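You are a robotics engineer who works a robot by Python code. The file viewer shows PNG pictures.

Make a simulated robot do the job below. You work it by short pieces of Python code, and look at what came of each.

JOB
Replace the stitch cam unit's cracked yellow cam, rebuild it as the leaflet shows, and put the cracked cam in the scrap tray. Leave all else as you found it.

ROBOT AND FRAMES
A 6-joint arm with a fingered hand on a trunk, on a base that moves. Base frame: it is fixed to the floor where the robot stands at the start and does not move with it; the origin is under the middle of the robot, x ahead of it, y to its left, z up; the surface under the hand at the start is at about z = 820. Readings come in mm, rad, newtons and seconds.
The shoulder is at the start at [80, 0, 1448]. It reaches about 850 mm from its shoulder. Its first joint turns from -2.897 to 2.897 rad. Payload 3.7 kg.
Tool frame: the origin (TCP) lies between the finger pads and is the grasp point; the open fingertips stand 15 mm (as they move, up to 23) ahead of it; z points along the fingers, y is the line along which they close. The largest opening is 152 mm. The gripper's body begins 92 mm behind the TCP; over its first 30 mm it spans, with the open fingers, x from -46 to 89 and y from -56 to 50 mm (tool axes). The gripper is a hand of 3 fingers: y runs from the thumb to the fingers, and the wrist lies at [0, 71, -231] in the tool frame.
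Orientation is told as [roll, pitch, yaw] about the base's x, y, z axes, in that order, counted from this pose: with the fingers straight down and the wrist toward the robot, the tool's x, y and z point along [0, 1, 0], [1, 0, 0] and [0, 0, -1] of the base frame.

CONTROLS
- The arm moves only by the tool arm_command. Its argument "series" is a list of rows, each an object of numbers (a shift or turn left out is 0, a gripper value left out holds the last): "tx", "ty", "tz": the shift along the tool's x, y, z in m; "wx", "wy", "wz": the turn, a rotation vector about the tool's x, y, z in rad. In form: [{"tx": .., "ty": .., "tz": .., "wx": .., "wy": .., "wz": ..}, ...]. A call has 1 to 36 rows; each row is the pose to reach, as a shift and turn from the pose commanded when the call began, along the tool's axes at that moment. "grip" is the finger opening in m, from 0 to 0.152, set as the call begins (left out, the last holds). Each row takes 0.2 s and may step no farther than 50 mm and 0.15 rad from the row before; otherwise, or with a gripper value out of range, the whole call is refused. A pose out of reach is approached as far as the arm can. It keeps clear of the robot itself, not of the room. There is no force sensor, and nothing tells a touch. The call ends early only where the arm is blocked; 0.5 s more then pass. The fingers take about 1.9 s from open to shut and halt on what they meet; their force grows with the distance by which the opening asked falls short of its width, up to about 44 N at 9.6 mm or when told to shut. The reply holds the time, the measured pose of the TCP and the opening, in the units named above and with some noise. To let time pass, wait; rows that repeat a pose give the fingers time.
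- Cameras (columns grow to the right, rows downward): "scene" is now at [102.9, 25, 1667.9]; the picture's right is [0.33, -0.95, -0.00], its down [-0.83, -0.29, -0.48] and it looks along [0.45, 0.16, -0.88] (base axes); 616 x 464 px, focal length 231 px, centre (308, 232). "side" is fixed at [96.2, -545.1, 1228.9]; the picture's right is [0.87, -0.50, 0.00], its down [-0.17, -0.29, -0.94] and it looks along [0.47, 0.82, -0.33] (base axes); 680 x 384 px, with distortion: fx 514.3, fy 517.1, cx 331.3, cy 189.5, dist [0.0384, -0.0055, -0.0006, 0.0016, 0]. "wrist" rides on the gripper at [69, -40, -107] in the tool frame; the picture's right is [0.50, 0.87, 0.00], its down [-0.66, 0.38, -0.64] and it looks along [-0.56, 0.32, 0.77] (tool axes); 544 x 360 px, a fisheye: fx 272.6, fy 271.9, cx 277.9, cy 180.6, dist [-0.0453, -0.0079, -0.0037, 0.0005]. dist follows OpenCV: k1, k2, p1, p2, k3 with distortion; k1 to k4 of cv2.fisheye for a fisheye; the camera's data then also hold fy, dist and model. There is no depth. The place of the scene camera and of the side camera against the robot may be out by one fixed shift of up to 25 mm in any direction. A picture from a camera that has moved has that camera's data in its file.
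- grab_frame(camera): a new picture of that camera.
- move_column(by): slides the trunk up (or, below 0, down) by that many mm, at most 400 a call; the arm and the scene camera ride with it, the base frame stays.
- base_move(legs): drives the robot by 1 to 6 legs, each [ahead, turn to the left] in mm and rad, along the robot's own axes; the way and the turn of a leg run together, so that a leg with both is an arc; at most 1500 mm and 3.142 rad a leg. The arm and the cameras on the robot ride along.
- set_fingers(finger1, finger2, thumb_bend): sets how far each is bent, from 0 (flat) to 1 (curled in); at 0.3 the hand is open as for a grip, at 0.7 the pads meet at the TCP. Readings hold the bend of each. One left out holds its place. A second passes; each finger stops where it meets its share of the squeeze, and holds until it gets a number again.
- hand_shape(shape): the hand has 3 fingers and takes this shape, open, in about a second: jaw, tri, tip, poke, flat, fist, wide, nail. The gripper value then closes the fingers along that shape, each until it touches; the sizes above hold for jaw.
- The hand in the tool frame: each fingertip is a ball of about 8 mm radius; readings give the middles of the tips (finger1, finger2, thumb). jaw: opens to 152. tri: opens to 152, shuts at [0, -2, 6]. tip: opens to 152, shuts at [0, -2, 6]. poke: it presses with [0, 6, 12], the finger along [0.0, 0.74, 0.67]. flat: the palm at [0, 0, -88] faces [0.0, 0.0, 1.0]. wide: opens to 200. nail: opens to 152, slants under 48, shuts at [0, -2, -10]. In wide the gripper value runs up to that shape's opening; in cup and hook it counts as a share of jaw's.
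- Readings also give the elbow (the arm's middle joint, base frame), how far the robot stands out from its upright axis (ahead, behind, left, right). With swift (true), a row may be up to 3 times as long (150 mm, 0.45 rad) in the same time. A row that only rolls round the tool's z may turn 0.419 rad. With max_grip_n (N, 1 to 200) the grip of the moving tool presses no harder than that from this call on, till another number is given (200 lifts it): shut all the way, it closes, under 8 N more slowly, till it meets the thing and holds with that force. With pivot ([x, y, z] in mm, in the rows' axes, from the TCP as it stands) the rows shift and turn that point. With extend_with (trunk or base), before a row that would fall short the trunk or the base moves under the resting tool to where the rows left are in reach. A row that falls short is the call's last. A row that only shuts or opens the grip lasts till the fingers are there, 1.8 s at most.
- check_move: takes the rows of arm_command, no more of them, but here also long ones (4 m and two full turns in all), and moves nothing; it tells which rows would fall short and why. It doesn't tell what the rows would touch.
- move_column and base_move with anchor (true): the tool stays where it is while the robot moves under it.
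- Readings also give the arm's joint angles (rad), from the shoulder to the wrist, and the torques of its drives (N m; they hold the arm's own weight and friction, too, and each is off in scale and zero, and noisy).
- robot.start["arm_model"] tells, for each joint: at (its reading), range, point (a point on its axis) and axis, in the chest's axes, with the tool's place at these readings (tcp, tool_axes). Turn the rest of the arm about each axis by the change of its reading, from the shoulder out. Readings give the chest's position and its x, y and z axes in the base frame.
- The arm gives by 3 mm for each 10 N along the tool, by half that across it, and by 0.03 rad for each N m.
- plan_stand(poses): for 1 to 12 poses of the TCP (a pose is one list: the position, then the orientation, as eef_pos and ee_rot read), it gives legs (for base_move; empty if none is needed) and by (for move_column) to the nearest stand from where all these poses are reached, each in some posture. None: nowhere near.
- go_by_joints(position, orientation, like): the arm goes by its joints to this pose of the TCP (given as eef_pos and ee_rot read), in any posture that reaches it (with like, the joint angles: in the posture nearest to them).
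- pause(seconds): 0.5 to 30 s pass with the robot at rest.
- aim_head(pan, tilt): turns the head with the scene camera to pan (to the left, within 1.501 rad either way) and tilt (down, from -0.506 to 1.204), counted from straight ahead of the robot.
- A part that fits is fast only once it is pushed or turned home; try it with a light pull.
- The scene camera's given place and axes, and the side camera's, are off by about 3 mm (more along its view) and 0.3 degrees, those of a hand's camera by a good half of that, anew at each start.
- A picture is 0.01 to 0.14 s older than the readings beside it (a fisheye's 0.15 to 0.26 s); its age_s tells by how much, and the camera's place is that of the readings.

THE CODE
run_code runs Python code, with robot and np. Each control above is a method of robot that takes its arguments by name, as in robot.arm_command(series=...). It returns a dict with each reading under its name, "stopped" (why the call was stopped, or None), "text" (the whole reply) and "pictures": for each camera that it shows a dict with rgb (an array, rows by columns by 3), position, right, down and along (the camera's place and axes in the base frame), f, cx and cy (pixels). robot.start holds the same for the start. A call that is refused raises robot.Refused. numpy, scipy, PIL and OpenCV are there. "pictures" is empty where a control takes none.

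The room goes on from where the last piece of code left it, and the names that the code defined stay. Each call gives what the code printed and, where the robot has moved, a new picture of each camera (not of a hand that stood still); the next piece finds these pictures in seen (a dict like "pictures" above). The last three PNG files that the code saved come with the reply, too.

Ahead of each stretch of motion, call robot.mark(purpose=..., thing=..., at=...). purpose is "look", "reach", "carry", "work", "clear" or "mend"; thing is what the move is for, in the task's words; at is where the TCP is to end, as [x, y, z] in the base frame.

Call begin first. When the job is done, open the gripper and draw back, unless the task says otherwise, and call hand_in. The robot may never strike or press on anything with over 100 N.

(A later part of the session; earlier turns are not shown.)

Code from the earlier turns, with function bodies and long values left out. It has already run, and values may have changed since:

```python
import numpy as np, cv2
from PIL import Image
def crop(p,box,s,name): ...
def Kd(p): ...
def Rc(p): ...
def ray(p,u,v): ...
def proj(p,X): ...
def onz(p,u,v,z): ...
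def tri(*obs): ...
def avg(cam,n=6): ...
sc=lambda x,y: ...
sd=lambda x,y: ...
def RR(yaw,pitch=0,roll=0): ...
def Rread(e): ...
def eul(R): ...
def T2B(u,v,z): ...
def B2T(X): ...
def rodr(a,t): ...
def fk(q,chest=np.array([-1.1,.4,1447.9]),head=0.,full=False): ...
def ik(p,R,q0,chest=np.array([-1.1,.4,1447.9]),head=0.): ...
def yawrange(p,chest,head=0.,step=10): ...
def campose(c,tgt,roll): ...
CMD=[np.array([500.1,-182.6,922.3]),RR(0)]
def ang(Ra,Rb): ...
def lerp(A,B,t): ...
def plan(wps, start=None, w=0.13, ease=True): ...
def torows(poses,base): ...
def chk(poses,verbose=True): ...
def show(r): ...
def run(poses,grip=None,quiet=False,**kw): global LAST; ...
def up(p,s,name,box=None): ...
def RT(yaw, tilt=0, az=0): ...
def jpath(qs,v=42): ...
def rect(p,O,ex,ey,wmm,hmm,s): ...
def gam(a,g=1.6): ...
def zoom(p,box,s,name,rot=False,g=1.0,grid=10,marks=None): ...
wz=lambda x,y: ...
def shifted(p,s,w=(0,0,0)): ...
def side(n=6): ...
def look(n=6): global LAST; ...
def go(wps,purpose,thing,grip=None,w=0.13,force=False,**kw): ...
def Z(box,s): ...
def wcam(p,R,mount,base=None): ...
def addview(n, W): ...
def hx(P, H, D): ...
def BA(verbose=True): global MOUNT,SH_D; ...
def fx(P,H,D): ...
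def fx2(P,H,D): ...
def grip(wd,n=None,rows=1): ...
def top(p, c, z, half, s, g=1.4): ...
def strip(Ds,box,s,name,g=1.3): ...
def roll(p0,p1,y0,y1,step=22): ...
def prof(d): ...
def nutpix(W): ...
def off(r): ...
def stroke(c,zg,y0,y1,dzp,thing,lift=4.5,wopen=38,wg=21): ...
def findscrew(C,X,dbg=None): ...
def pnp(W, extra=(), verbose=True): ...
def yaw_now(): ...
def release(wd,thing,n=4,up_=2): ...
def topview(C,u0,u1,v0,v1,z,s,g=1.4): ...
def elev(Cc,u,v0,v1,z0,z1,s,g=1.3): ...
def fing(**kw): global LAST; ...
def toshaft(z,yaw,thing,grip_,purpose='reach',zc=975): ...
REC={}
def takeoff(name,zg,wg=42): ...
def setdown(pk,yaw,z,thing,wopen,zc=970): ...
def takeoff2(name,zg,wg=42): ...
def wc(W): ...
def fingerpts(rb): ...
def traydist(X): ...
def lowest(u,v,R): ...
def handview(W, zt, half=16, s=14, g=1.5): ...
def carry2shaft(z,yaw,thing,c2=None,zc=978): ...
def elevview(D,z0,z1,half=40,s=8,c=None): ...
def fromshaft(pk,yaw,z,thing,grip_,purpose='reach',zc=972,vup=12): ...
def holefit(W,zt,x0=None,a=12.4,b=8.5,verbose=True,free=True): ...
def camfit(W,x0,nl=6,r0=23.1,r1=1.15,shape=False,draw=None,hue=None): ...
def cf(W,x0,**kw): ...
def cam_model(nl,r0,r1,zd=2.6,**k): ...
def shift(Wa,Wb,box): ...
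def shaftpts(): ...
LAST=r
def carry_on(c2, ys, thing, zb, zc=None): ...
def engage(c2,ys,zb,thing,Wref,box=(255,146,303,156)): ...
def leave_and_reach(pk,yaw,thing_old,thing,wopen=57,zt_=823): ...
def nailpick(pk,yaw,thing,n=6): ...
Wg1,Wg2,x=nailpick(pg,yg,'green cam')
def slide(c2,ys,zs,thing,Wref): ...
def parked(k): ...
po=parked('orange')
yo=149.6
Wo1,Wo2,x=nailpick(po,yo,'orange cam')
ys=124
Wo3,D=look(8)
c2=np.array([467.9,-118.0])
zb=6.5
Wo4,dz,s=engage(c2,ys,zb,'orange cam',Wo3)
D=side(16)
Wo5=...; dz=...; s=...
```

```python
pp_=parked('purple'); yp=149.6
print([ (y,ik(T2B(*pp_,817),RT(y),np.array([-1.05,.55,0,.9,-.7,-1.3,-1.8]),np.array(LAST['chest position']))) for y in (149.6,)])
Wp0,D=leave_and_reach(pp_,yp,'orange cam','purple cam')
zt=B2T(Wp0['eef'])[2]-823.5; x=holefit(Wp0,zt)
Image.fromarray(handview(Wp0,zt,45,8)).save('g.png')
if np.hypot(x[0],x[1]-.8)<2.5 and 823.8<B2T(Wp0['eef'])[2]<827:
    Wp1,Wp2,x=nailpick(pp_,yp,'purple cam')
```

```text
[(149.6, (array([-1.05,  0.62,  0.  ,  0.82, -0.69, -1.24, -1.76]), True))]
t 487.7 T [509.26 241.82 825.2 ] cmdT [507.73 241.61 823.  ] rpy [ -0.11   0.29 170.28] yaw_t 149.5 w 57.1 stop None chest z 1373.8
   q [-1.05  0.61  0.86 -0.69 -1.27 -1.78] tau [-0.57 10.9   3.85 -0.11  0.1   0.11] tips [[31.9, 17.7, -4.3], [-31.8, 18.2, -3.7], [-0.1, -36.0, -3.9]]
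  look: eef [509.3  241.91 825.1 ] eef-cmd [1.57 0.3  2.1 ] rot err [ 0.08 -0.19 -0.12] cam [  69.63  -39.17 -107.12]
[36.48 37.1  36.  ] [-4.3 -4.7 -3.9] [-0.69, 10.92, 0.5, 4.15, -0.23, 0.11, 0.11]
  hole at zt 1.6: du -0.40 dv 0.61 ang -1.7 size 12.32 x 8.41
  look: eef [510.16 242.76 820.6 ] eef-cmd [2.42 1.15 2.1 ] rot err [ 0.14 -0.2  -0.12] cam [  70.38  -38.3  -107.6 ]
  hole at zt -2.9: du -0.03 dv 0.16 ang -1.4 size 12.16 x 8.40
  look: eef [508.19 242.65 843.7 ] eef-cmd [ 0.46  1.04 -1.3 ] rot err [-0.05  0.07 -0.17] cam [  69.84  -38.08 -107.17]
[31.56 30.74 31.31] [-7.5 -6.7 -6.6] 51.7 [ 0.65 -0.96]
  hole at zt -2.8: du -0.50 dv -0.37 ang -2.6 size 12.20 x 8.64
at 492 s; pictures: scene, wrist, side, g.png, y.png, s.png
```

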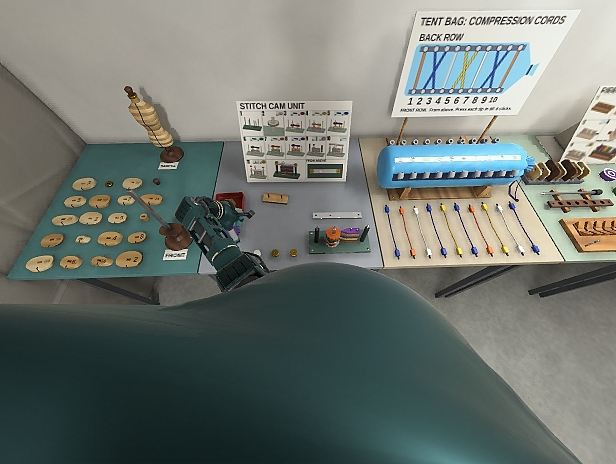

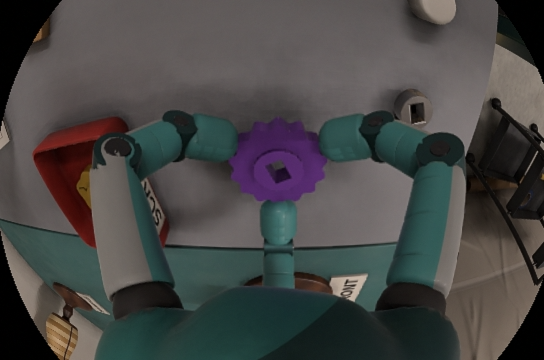

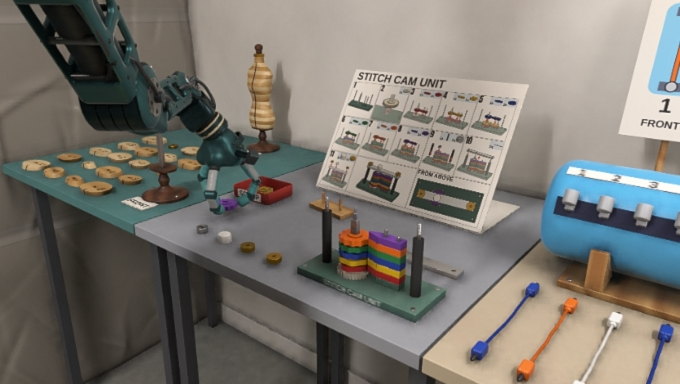

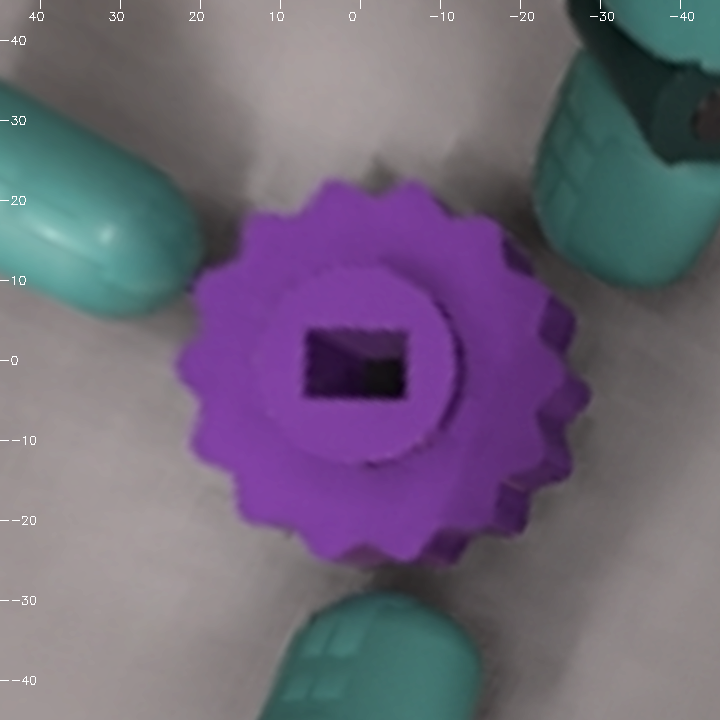

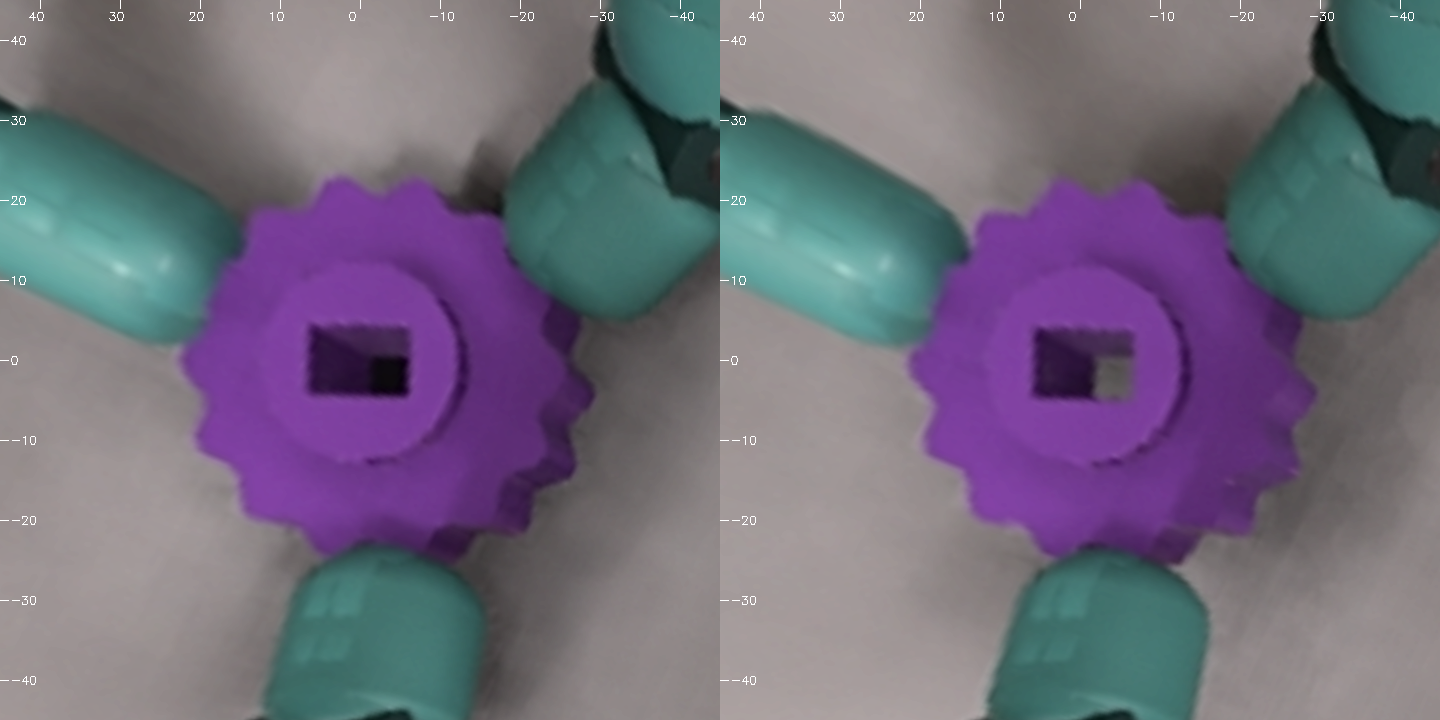

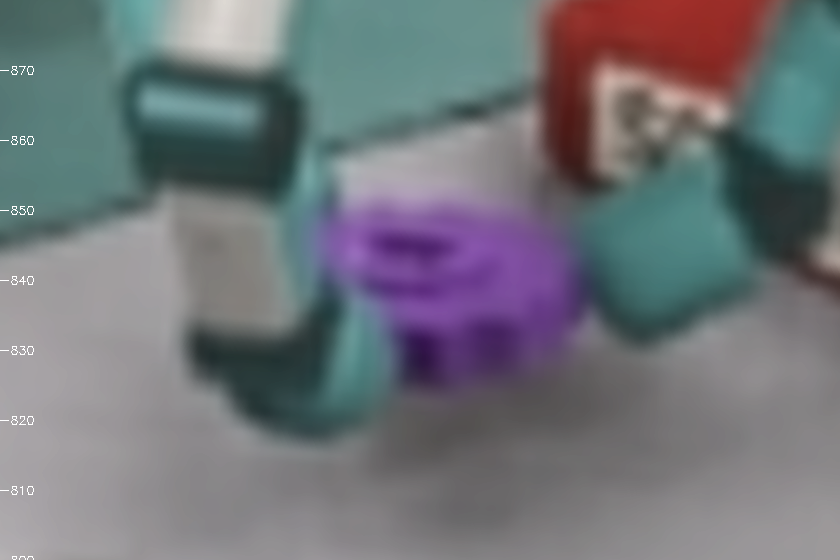

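```python
c2=np.array([467.6,-118.6]); ys=124.3; zb=8.7
carry_on(c2,ys,'purple cam',zb)
Wp3,D=look(8); print(np.linalg.norm(Wp3['tips'][:,:2],axis=1),Wp3['tips'][:,2],LAST['joint torques'],LAST['gripper_width'])
Image.fromarray(handview(Wp3,-2.8,26,16,g=1.8)).save('y.png'); Image.fromarray(elevview(side(16),890,950,40,12)).save('s.png')
```

```text
t 497.1 T [ 468.53 -119.14  922.  ] cmdT [ 467.6 -118.6  922.2] rpy [  0.29   0.17 145.19] yaw_t 124.4 w 49.9 stop None chest z 1374.5
   q [-0.28  0.23  1.87 -0.53 -1.61 -2.41] tau [-0.22  8.49  5.78 -0.45  0.34 -0.08] tips [[26.5, 15.2, -7.9], [-27.1, 15.0, -9.0], [-0.2, -30.9, -9.4]]
  look: eef [ 468.49 -119.24  922.  ] eef-cmd [ 0.89 -0.64 -0.2 ] rot err [-0.33  0.02  0.09] cam [  69.35  -37.82 -106.84]
[30.55 30.97 30.9 ] [-7.9 -9.  -9.4] [-0.26, 8.64, 0.12, 5.66, -0.42, 0.35, -0.05] 50.0
at 498 s; pictures: scene, wrist, side, y.png, s.png
```

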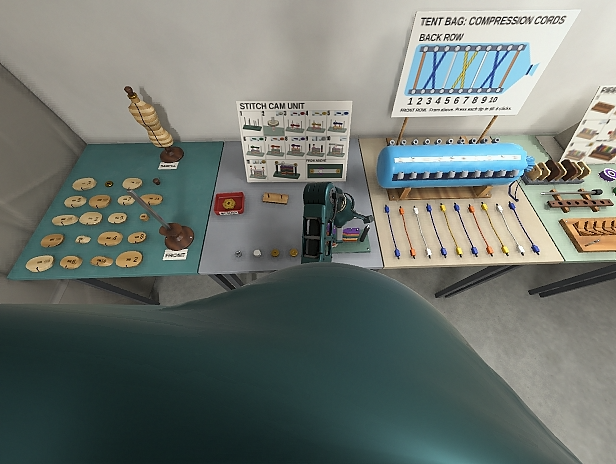

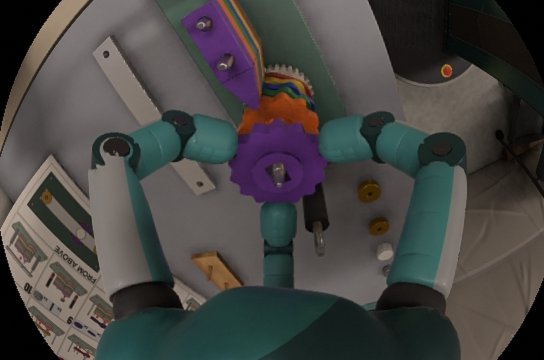

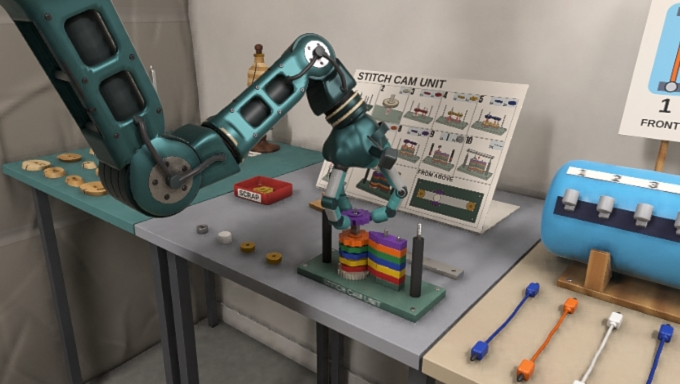

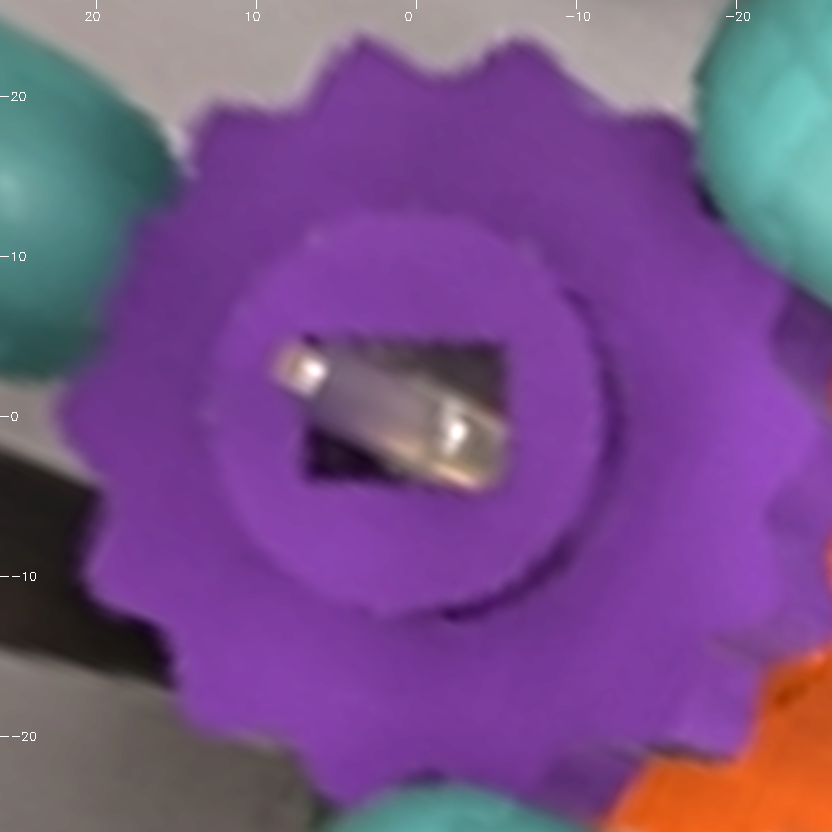

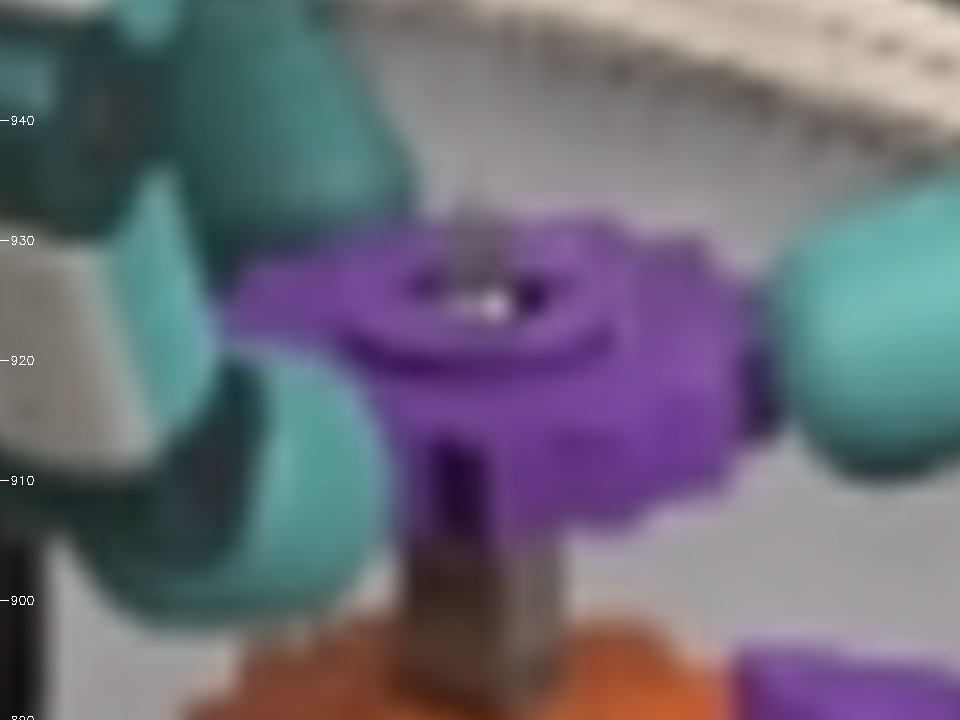

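```python
c2=np.array([468.1,-119.0]); zb=7.8
Wp4,dz,s=engage(c2,ys,zb,'purple cam',Wp3); D=side(16)
Image.fromarray(np.hstack([handview(Wp3,-2.8,26,12,g=1.8),handview(Wp4,-2.8,26,12,g=1.8)])).save('y.png'); Image.fromarray(elevview(D,890,950,40,10)).save('s.png')
if dz<1.6 and np.abs(s).max()<1.3:
    Wp5,dz,s=slide(np.array([467.8,-118.9]),ys,898.5,'purple cam',Wp4); Image.fromarray(elevview(side(12),820,930,55,6)).save('g.png')
```

```text
t 499.1 T [ 467.84 -118.99  915.3 ] cmdT [ 468.1 -119.   914.8] rpy [  0.29   0.17 145.19] yaw_t 124.4 w 49.8 stop None chest z 1374.5
   q [-0.28  0.22  1.86 -0.53 -1.59 -2.4 ] tau [-0.15  8.5   6.24 -0.48  0.4  -0.02] tips [[26.5, 15.2, -7.9], [-27.1, 15.0, -9.0], [-0.2, -30.9, -9.4]]
  look: eef [ 467.84 -118.99  915.3 ] eef-cmd [-0.26  0.01  0.5 ] rot err [-0.33  0.02  0.09] cam [  68.97  -39.75 -106.44]
[30.55 30.97 30.9 ] [-0.36, 8.61, 0.56, 6.16, -0.5, 0.4, 0.01] 49.8 [0.27 0.34]
t 501.5 T [ 466.6  -117.45  898.3 ] cmdT [ 467.8 -118.9  898.5] rpy [  0.29   0.17 145.19] yaw_t 124.4 w 45.6 stop None chest z 1374.6
   q [-0.28  0.2   1.82 -0.53 -1.54 -2.37] tau [-0.12  8.25  5.87 -0.39  0.22 -0.07] tips [[27.7, 15.4, -7.6], [-27.1, 15.0, -9.0], [-0.2, -30.9, -9.4]]
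  look: eef [ 466.6  -117.45  898.3 ] eef-cmd [-1.2   1.45 -0.2 ] rot err [-0.33  0.02  0.09] cam [  69.91  -40.88 -109.13]
45.6 [-0.67, 8.34, 0.41, 5.44, -0.38, 0.3, -0.03] [0.26 0.4 ]
at 502 s; pictures: scene, wrist, side, y.png, s.png, g.png
```

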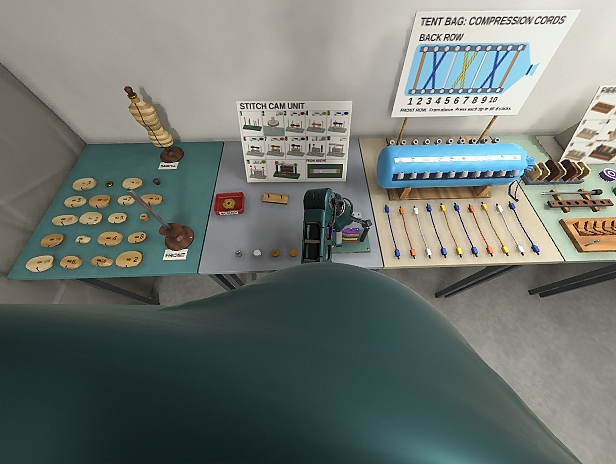

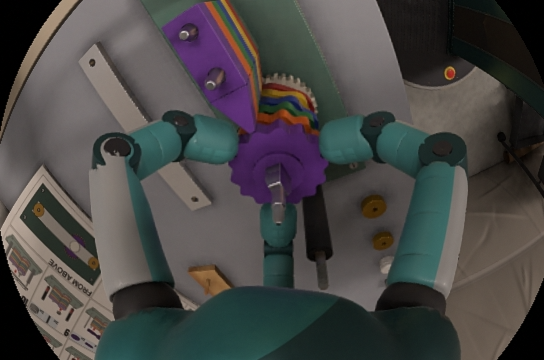

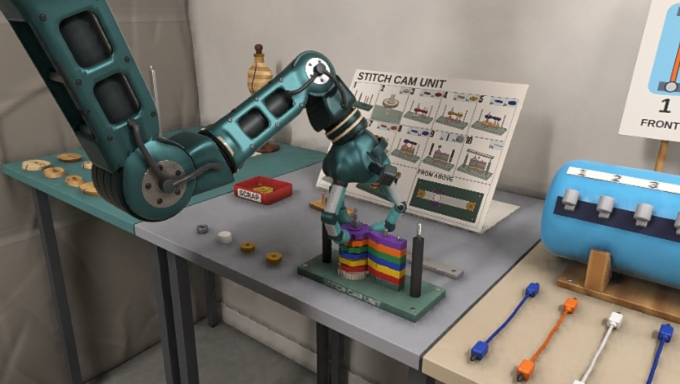

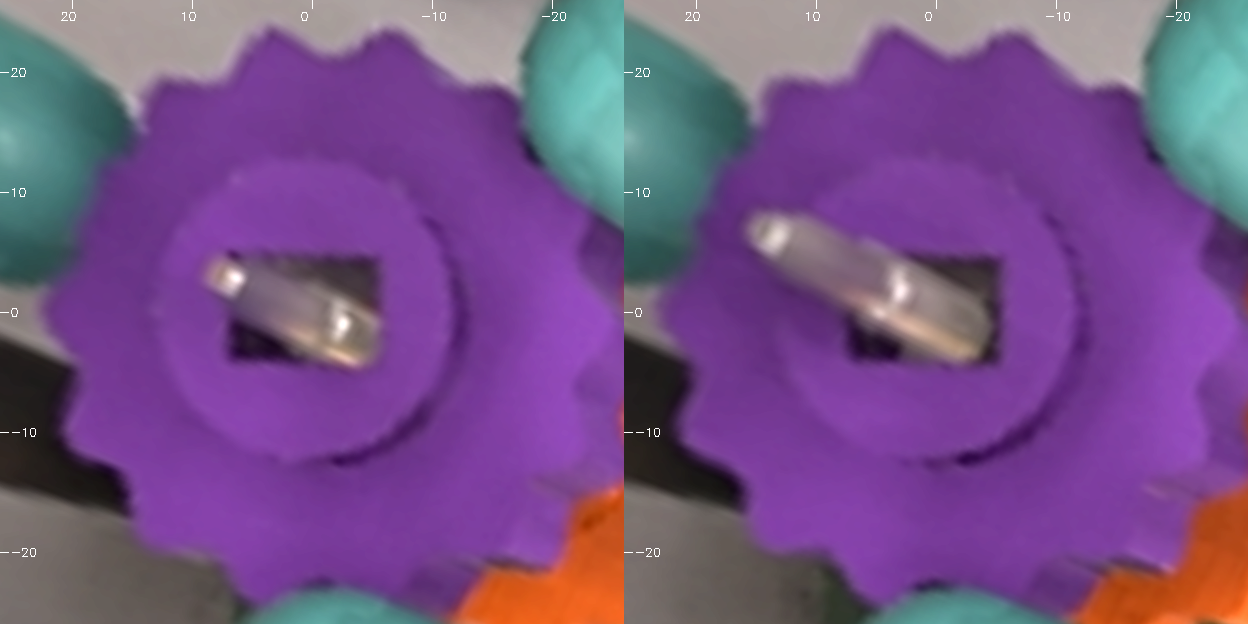

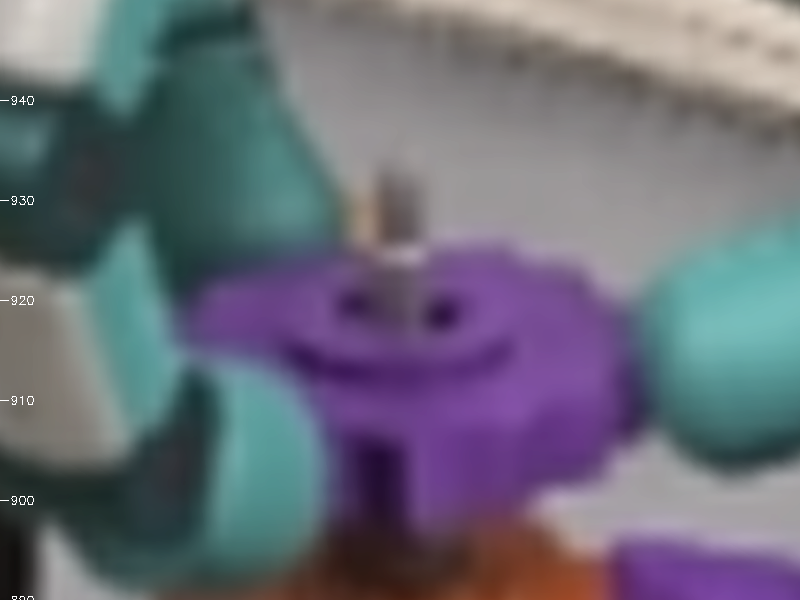

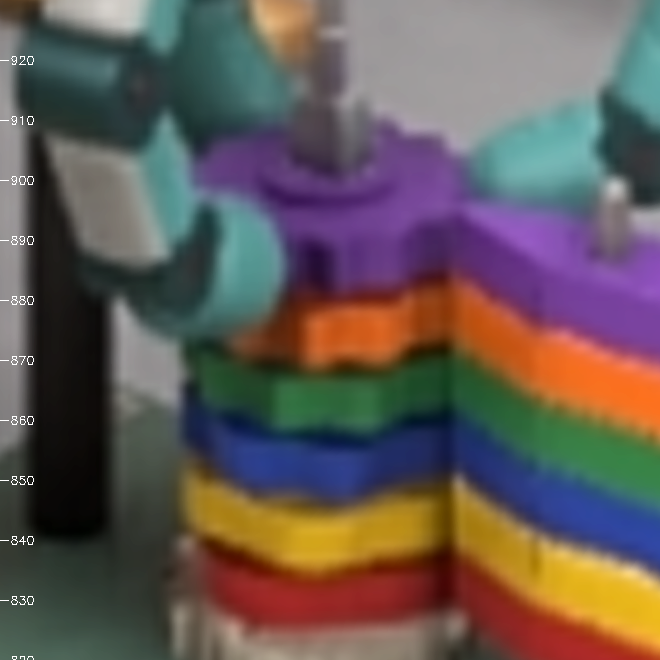

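```python
ims=[topview(wc(Wp2),404,444,199,239,823,10),topview(wc(Wo2),404,444,199,239,823,10),topview(wc(Wp2),404,444,133,173,828,10)]
ims2=[topview(wc(Wo2),404,444,66,106,825,10),topview(wc(Wg2),404,444,1,41,825,10),topview(wc(Wg2),404,444,133,173,828,10)]
Image.fromarray(np.vstack([np.hstack(ims),np.hstack(ims2)])).save('y.png')
Image.fromarray(np.vstack([topview(pnp(W_),555,605,-255,-40,821,6) for W_ in (Wp5,Wo5,Wp3)])).save('g.png')
print(REC.keys())
```

```text
pnp n 0 cost 0.0 hand [ 466.61 -117.98  899.37] hand-cmd [-1.19  0.92  0.87]
  pnp n 1 cost 0.1 hand [ 467.47 -117.81  886.37] hand-cmd [-0.33  0.49  0.37]
  pnp n 0 cost 0.0 hand [ 467.86 -118.35  921.92] hand-cmd [ 0.26  0.25 -0.28]
dict_keys(['collar', 'purple', 'orange', 'green', 'blue'])
at 502 s; pictures: y.png, g.png
```

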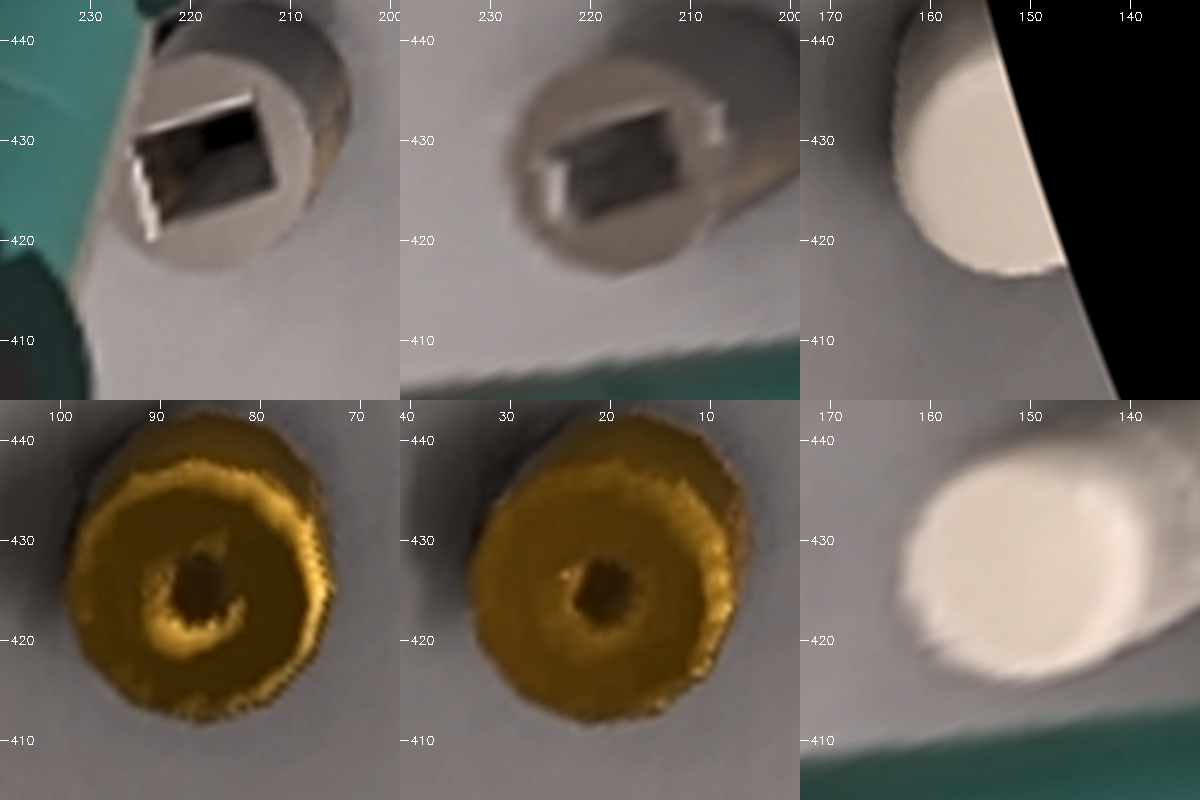

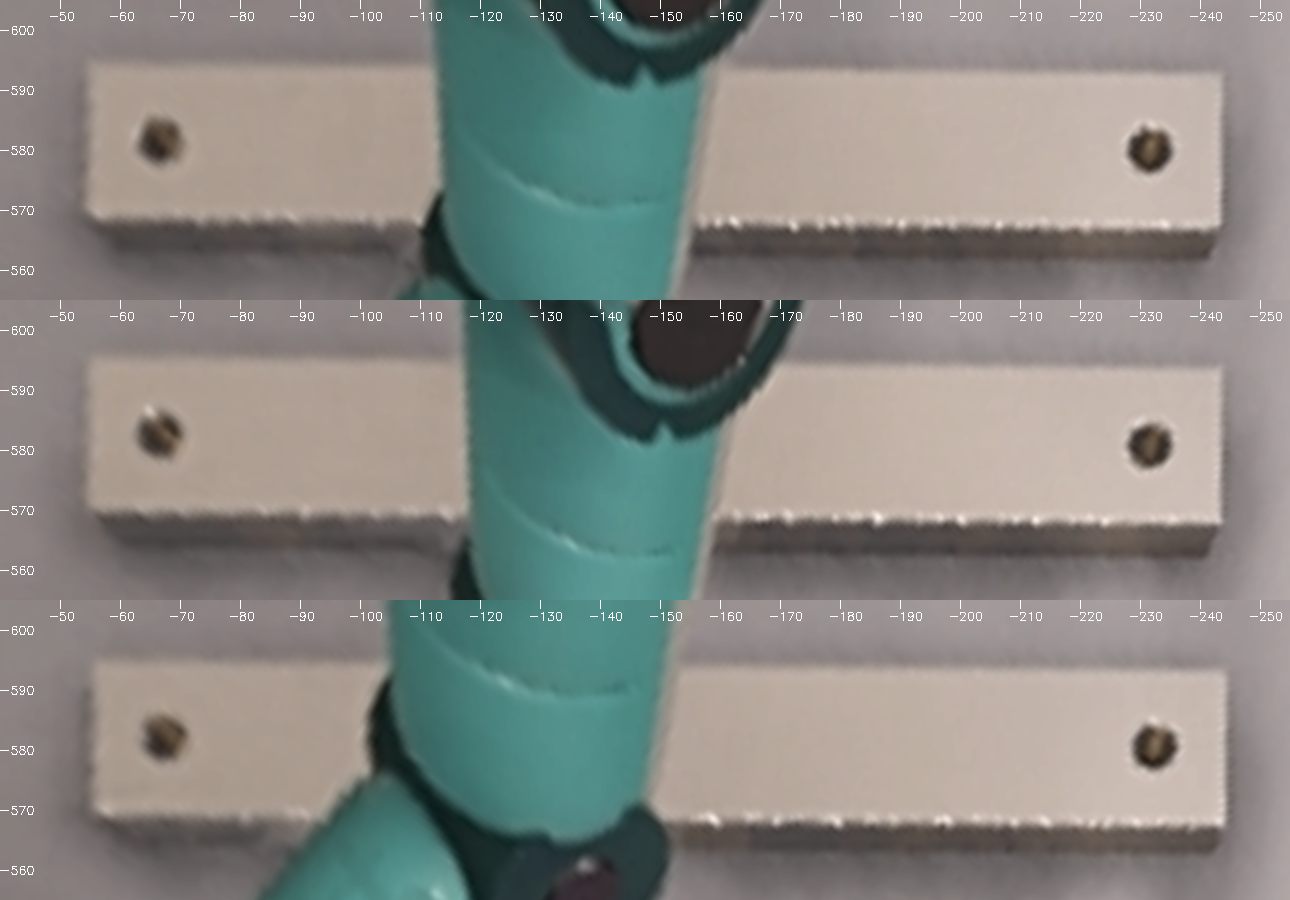

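```python
def leave_and_reach2(pk,yaw,thing_old,thing,wrel,wopen,zt_,zc=966,zs=836):
    c=B2T(CMD[0]); y0=yaw_now(); pk=np.array(pk); L=np.linalg.norm(pk-c[:2]); e=(pk-c[:2])/L
    robot.mark(purpose='clear',thing=thing_old,at=T2B(c[0],c[1],c[2]+20).tolist())
    run([(T2B(c[0],c[1],c[2]+dz),RT(y0)) for dz in (1,3,8,20)],grip=wrel,quiet=True)
    wps=[(T2B(c[0],c[1],max(zc,c[2]+24)),RT(y0),22,10),(T2B(*(c[:2]+e*min(95,L*.6)),max(zc,c[2]+24)+2),RT(y0+(yaw-y0)*.45),32,22),(T2B(*(pk-e*6),890),RT(yaw),36,22),(T2B(*pk,zs),RT(yaw),18,0),(T2B(*pk,zt_),RT(yaw),5)]
    go(wps,'reach',thing,grip=wopen)
    W,D=look(6); print(np.linalg.norm(W['tips'][:,:2],axis=1),W['tips'][:,2],LAST['joint torques'])
    return W,D
pc=np.array([427.2,217.8]); yc=143.4
Wc0,D=leave_and_reach2(pc,yc,'purple cam','grey collar',57,36,818.3,zs=832)
zt=B2T(Wc0['eef'])[2]-823; holefit(Wc0,zt)
Image.fromarray(handview(Wc0,zt,30,12)).save('y.png'); Image.fromarray(elevview(side(12),820,940,55,6)).save('s.png')
```

```text
t 507.4 T [427.89 219.67 817.4 ] cmdT [427.2 217.8 818.3] rpy [ -0.06   0.11 164.27] yaw_t 143.5 w 35.6 stop None chest z 1374.6
   q [-1.14  0.35  1.29 -0.69 -1.52 -1.74] tau [-0.44  9.82  5.17 -0.4   0.08 -0.09] tips [[21.2, 13.5, -10.6], [-22.1, 14.0, -10.4], [0.1, -25.6, -10.1]]
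  look: eef [427.86 219.58 817.4 ] eef-cmd [ 0.66  1.78 -0.9 ] rot err [ 0.13 -0.16  0.07] cam [  69.63  -38.83 -107.33]
[25.13 26.16 25.6 ] [-10.6 -10.4 -10.1] [-0.36, 9.25, 0.47, 5.62, -0.53, -0.02, -0.13]
  hole at zt -5.6: du 0.19 dv -1.39 ang -3.3 size 11.81 x 8.16
at 508 s; pictures: scene, wrist, side, y.png, s.png
```

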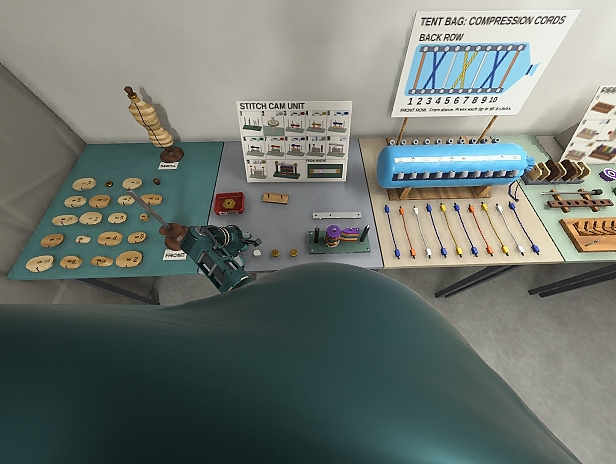

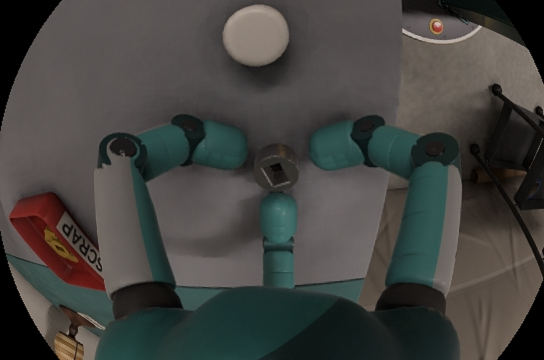

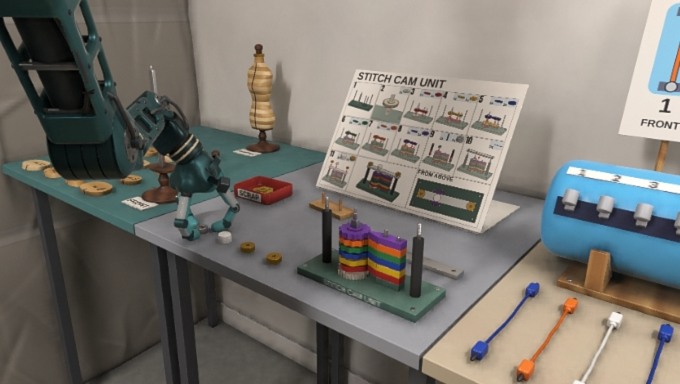

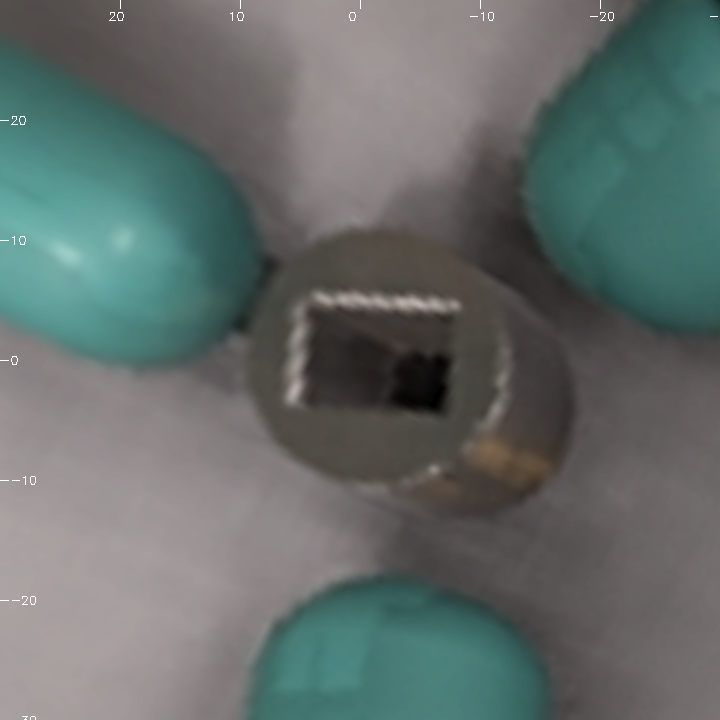

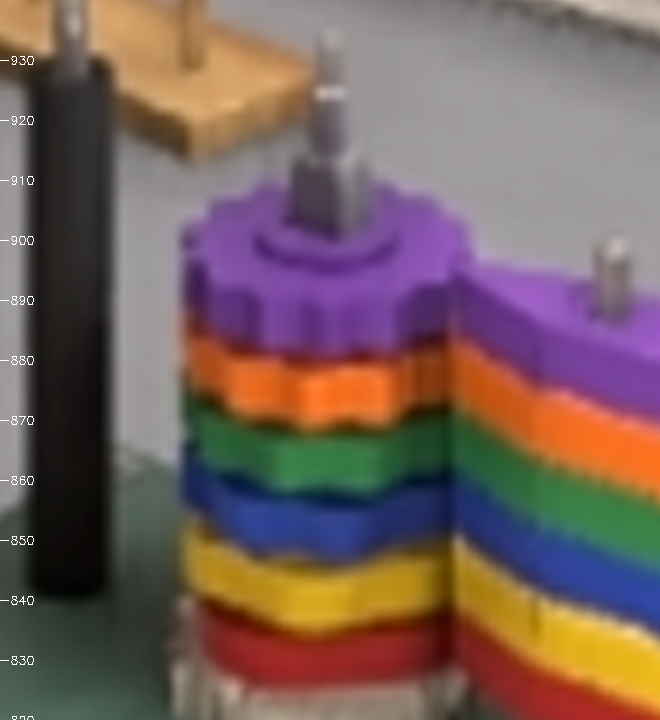

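```python
pc=np.array([428.2,218.2]); yc=142
robot.mark(purpose='reach',thing='grey collar',at=T2B(*pc,817).tolist())
run([(T2B(*pc,817),RT(yc))]*2,grip=0,max_grip_n=6)
Wc1,D=look(6); zt=B2T(Wc1['eef'])[2]-822.5; holefit(Wc1,zt); print(np.linalg.norm(Wc1['tips'][:,:2],axis=1),LAST['joint torques'])
robot.mark(purpose='carry',thing='grey collar',at=T2B(*pc,845).tolist())
run([(T2B(*pc,z),RT(yc)) for z in (821,829,837,845)],quiet=True)
Wc2,D=look(6); print(np.linalg.norm(Wc2['tips'][:,:2],axis=1),Wc2['tips'][:,2],LAST['gripper_width']); holefit(Wc2,zt)
Image.fromarray(np.hstack([handview(Wc1,zt,25,12),handview(Wc2,zt,25,12)])).save('y.png'); Image.fromarray(elevview(side(12),810,880,50,8,c=pc)).save('s.png')
```

```text
t 508.9 T [427.38 218.04 818.4 ] cmdT [428.2 218.2 817. ] rpy [ -0.11   0.17 162.78] yaw_t 142.0 w 20.6 stop None chest z 1374.6
   q [-1.14  0.36  1.28 -0.69 -1.53 -1.71] tau [-0.53  8.59  4.52 -0.25  0.02  0.  ] tips [[16.2, 9.1, -10.1], [-16.0, 8.9, -9.7], [0.3, -18.2, -10.3]]
  look: eef [429.11 217.81 817.5 ] eef-cmd [ 0.91 -0.39  0.5 ] rot err [ 0.04 -0.07 -0.02] cam [  69.93  -37.94 -105.93]
  hole at zt -5.0: du 0.43 dv 0.18 ang -2.3 size 11.90 x 8.28
[18.01 16.43 17.31] [-0.61, 8.95, 0.56, 5.15, -0.59, 0.03, -0.06]
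  look: eef [427.85 219.26 843.9 ] eef-cmd [-0.35  1.06 -1.1 ] rot err [ 0.04 -0.07 -0.02] cam [  70.15  -39.26 -105.63]
[18.01 16.43 17.31] [-11.2 -11.2 -11. ] 20.5
  hole at zt -5.0: du 0.96 dv 5.40 ang -6.6 size 11.82 x 8.19
at 511 s; pictures: scene, wrist, side, y.png, s.png
```

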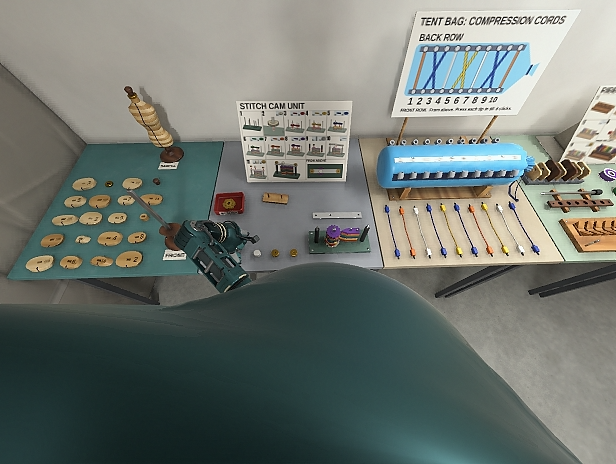

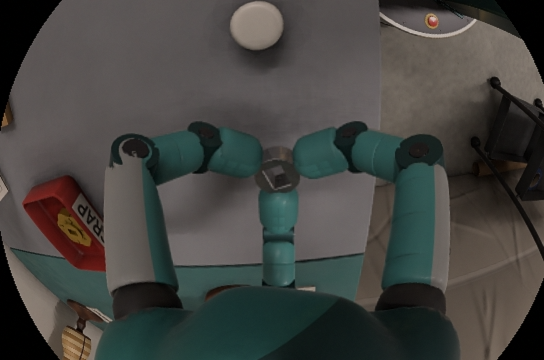

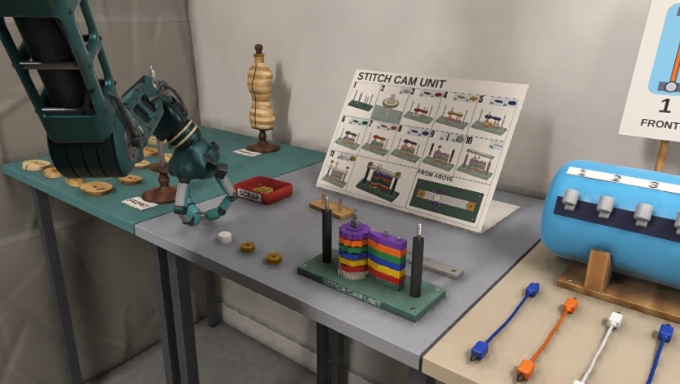

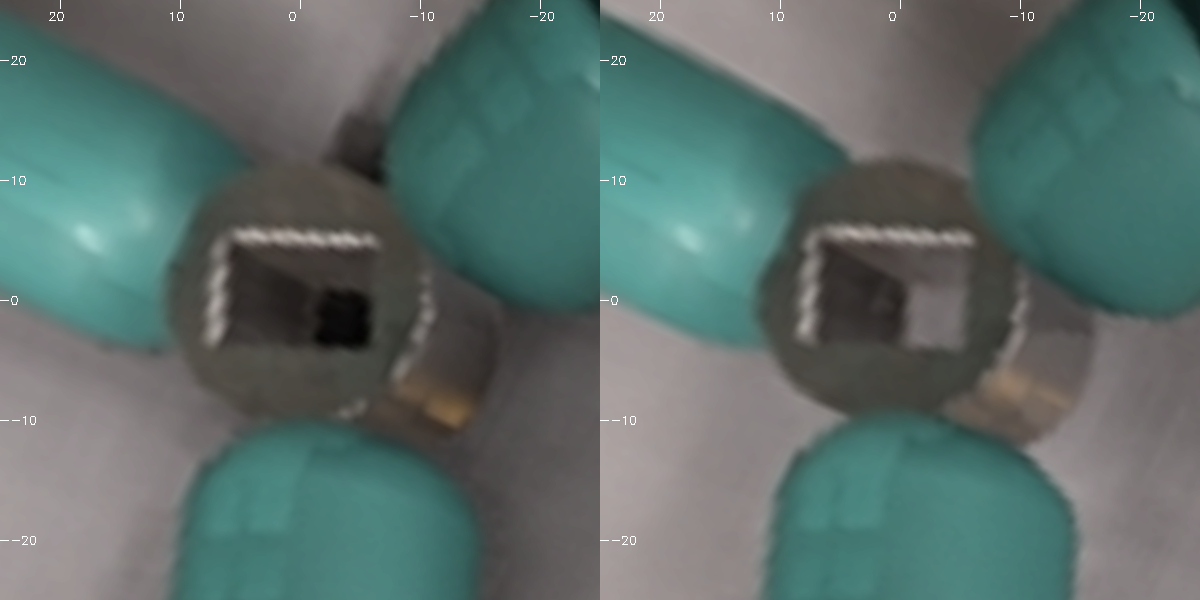

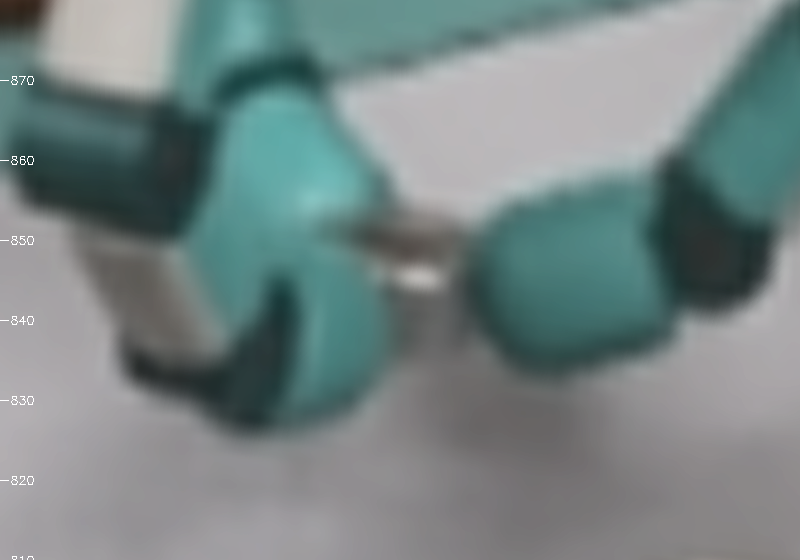

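```python
c2=np.array([467.4,-118.8]); ys=124.5; zb=5.0
carry_on(c2,ys,'grey collar',zb,zc=962)
Wc3,D=look(8); print(np.linalg.norm(Wc3['tips'][:,:2],axis=1),Wc3['tips'][:,2],LAST['joint torques'],LAST['gripper_width'])
Image.fromarray(handview(Wc3,-5.7,20,20,g=1.8)).save('y.png'); Image.fromarray(elevview(side(16),890,950,40,12)).save('s.png')
```

```text
t 516.1 T [ 467.24 -117.47  918.1 ] cmdT [ 467.4 -118.8  918.5] rpy [ -0.17   0.   145.53] yaw_t 124.7 w 19.1 stop None chest z 1374.5
   q [-0.27  0.22  1.87 -0.52 -1.59 -2.41] tau [-0.53  8.64  5.9  -0.52  0.32 -0.09] tips [[14.7, 8.0, -10.8], [-14.3, 8.1, -11.2], [-1.1, -18.2, -10.4]]
  look: eef [ 467.05 -117.4   918.1 ] eef-cmd [-0.35  1.4  -0.4 ] rot err [ 0.14 -0.1   0.23] cam [  68.83  -40.8  -107.41]
[16.74 16.77 18.1 ] [-10.8 -11.4 -10.5] [-0.58, 8.75, 0.38, 6.12, -0.53, 0.37, -0.09] 19.5
at 517 s; pictures: scene, wrist, side, y.png, s.png
```

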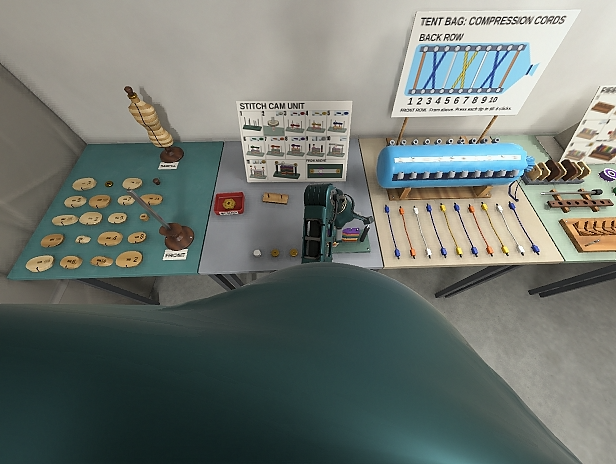

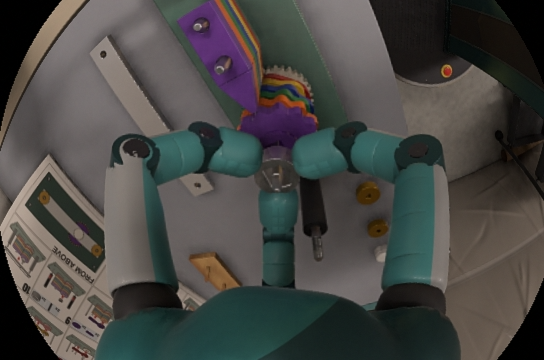

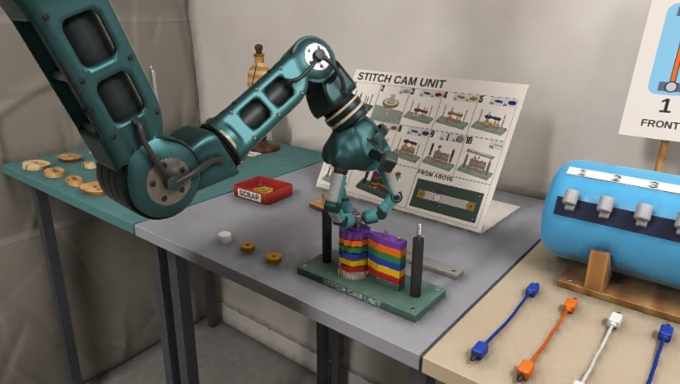

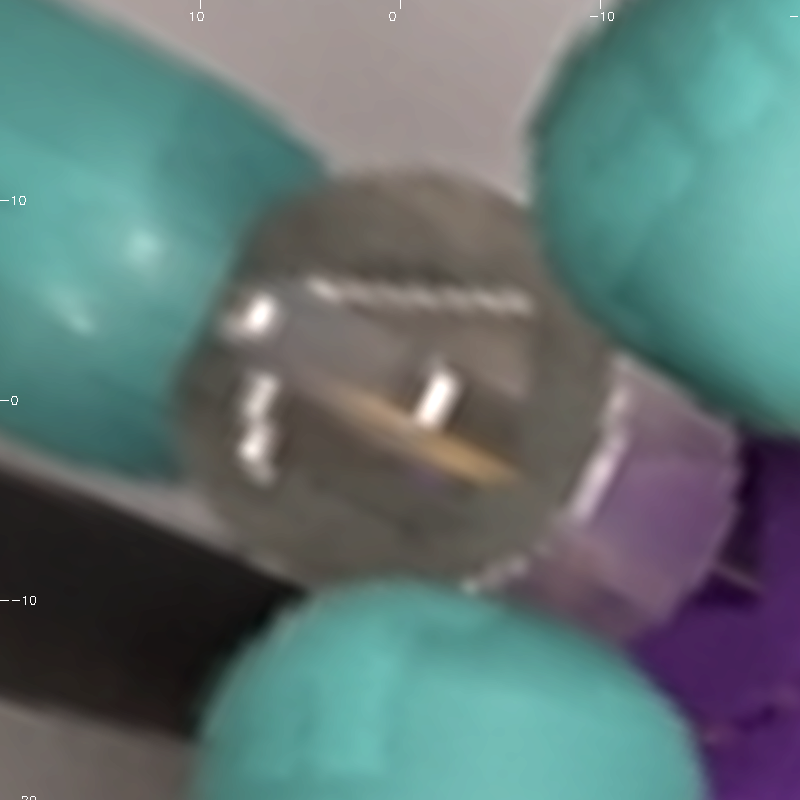

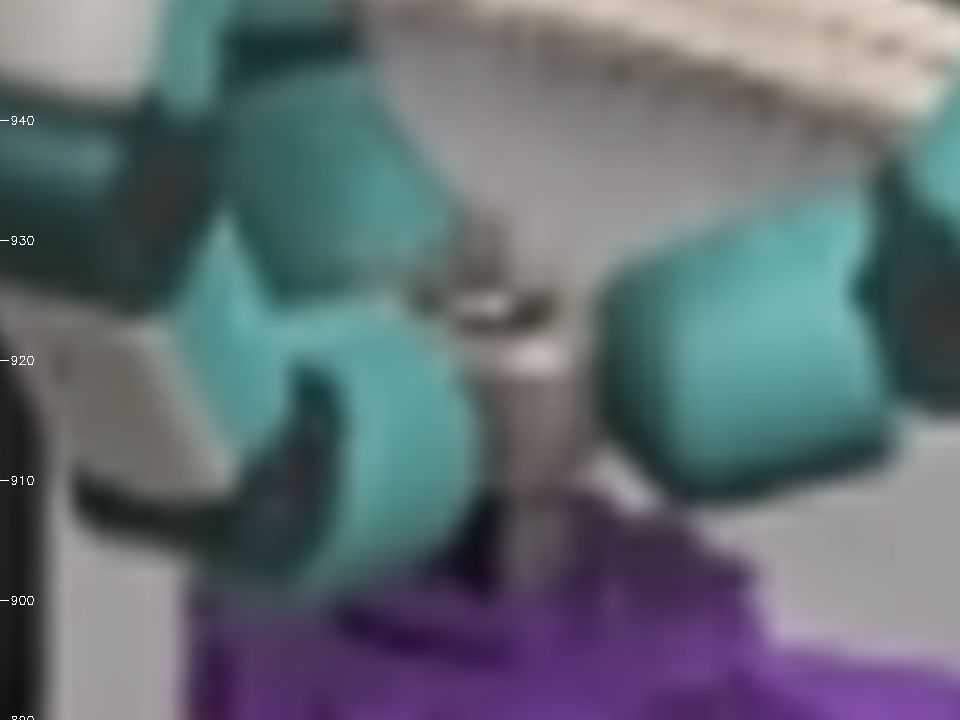

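```python
c2=np.array([467.6,-117.8]); zb=3.9
robot.mark(purpose='carry',thing='grey collar',at=T2B(*c2,908.5).tolist())
run([(T2B(*c2,z),RT(ys)) for z in (916.8,915.5,914.2,912.5,910.5,908.5)])
Wc4,D=look(8); print(np.linalg.norm(Wc4['tips'][:,:2],axis=1),Wc4['tips'][:,2],LAST['joint torques'],LAST['gripper_width'])
Image.fromarray(np.hstack([handview(Wc3,-5.7,20,15,g=1.8),handview(Wc4,-5.7,20,15,g=1.8)])).save('y.png'); Image.fromarray(elevview(side(16),885,945,40,12)).save('s.png')
```

```text
t 518.3 T [ 466.07 -118.    910.4 ] cmdT [ 467.6 -117.8  908.5] rpy [ -0.17   0.   145.53] yaw_t 124.7 w 19.5 stop None chest z 1374.5
   q [-0.27  0.21  1.85 -0.52 -1.57 -2.4 ] tau [-0.75  8.37  6.23 -0.16  0.44  0.1 ] tips [[15.0, 9.3, -11.5], [-14.2, 7.4, -10.3], [-0.1, -18.1, -10.5]]
  look: eef [ 466.17 -118.03  910.2 ] eef-cmd [-1.43 -0.23  1.7 ] rot err [ 0.14 -0.1   0.23] cam [  68.52  -41.07 -105.61]
[17.65 16.11 18.1 ] [-11.5 -11.2 -10.5] [-1.05, 8.9, 0.55, 5.59, -0.27, 0.48, 0.06] 19.7
at 519 s; pictures: scene, wrist, side, y.png, s.png
```

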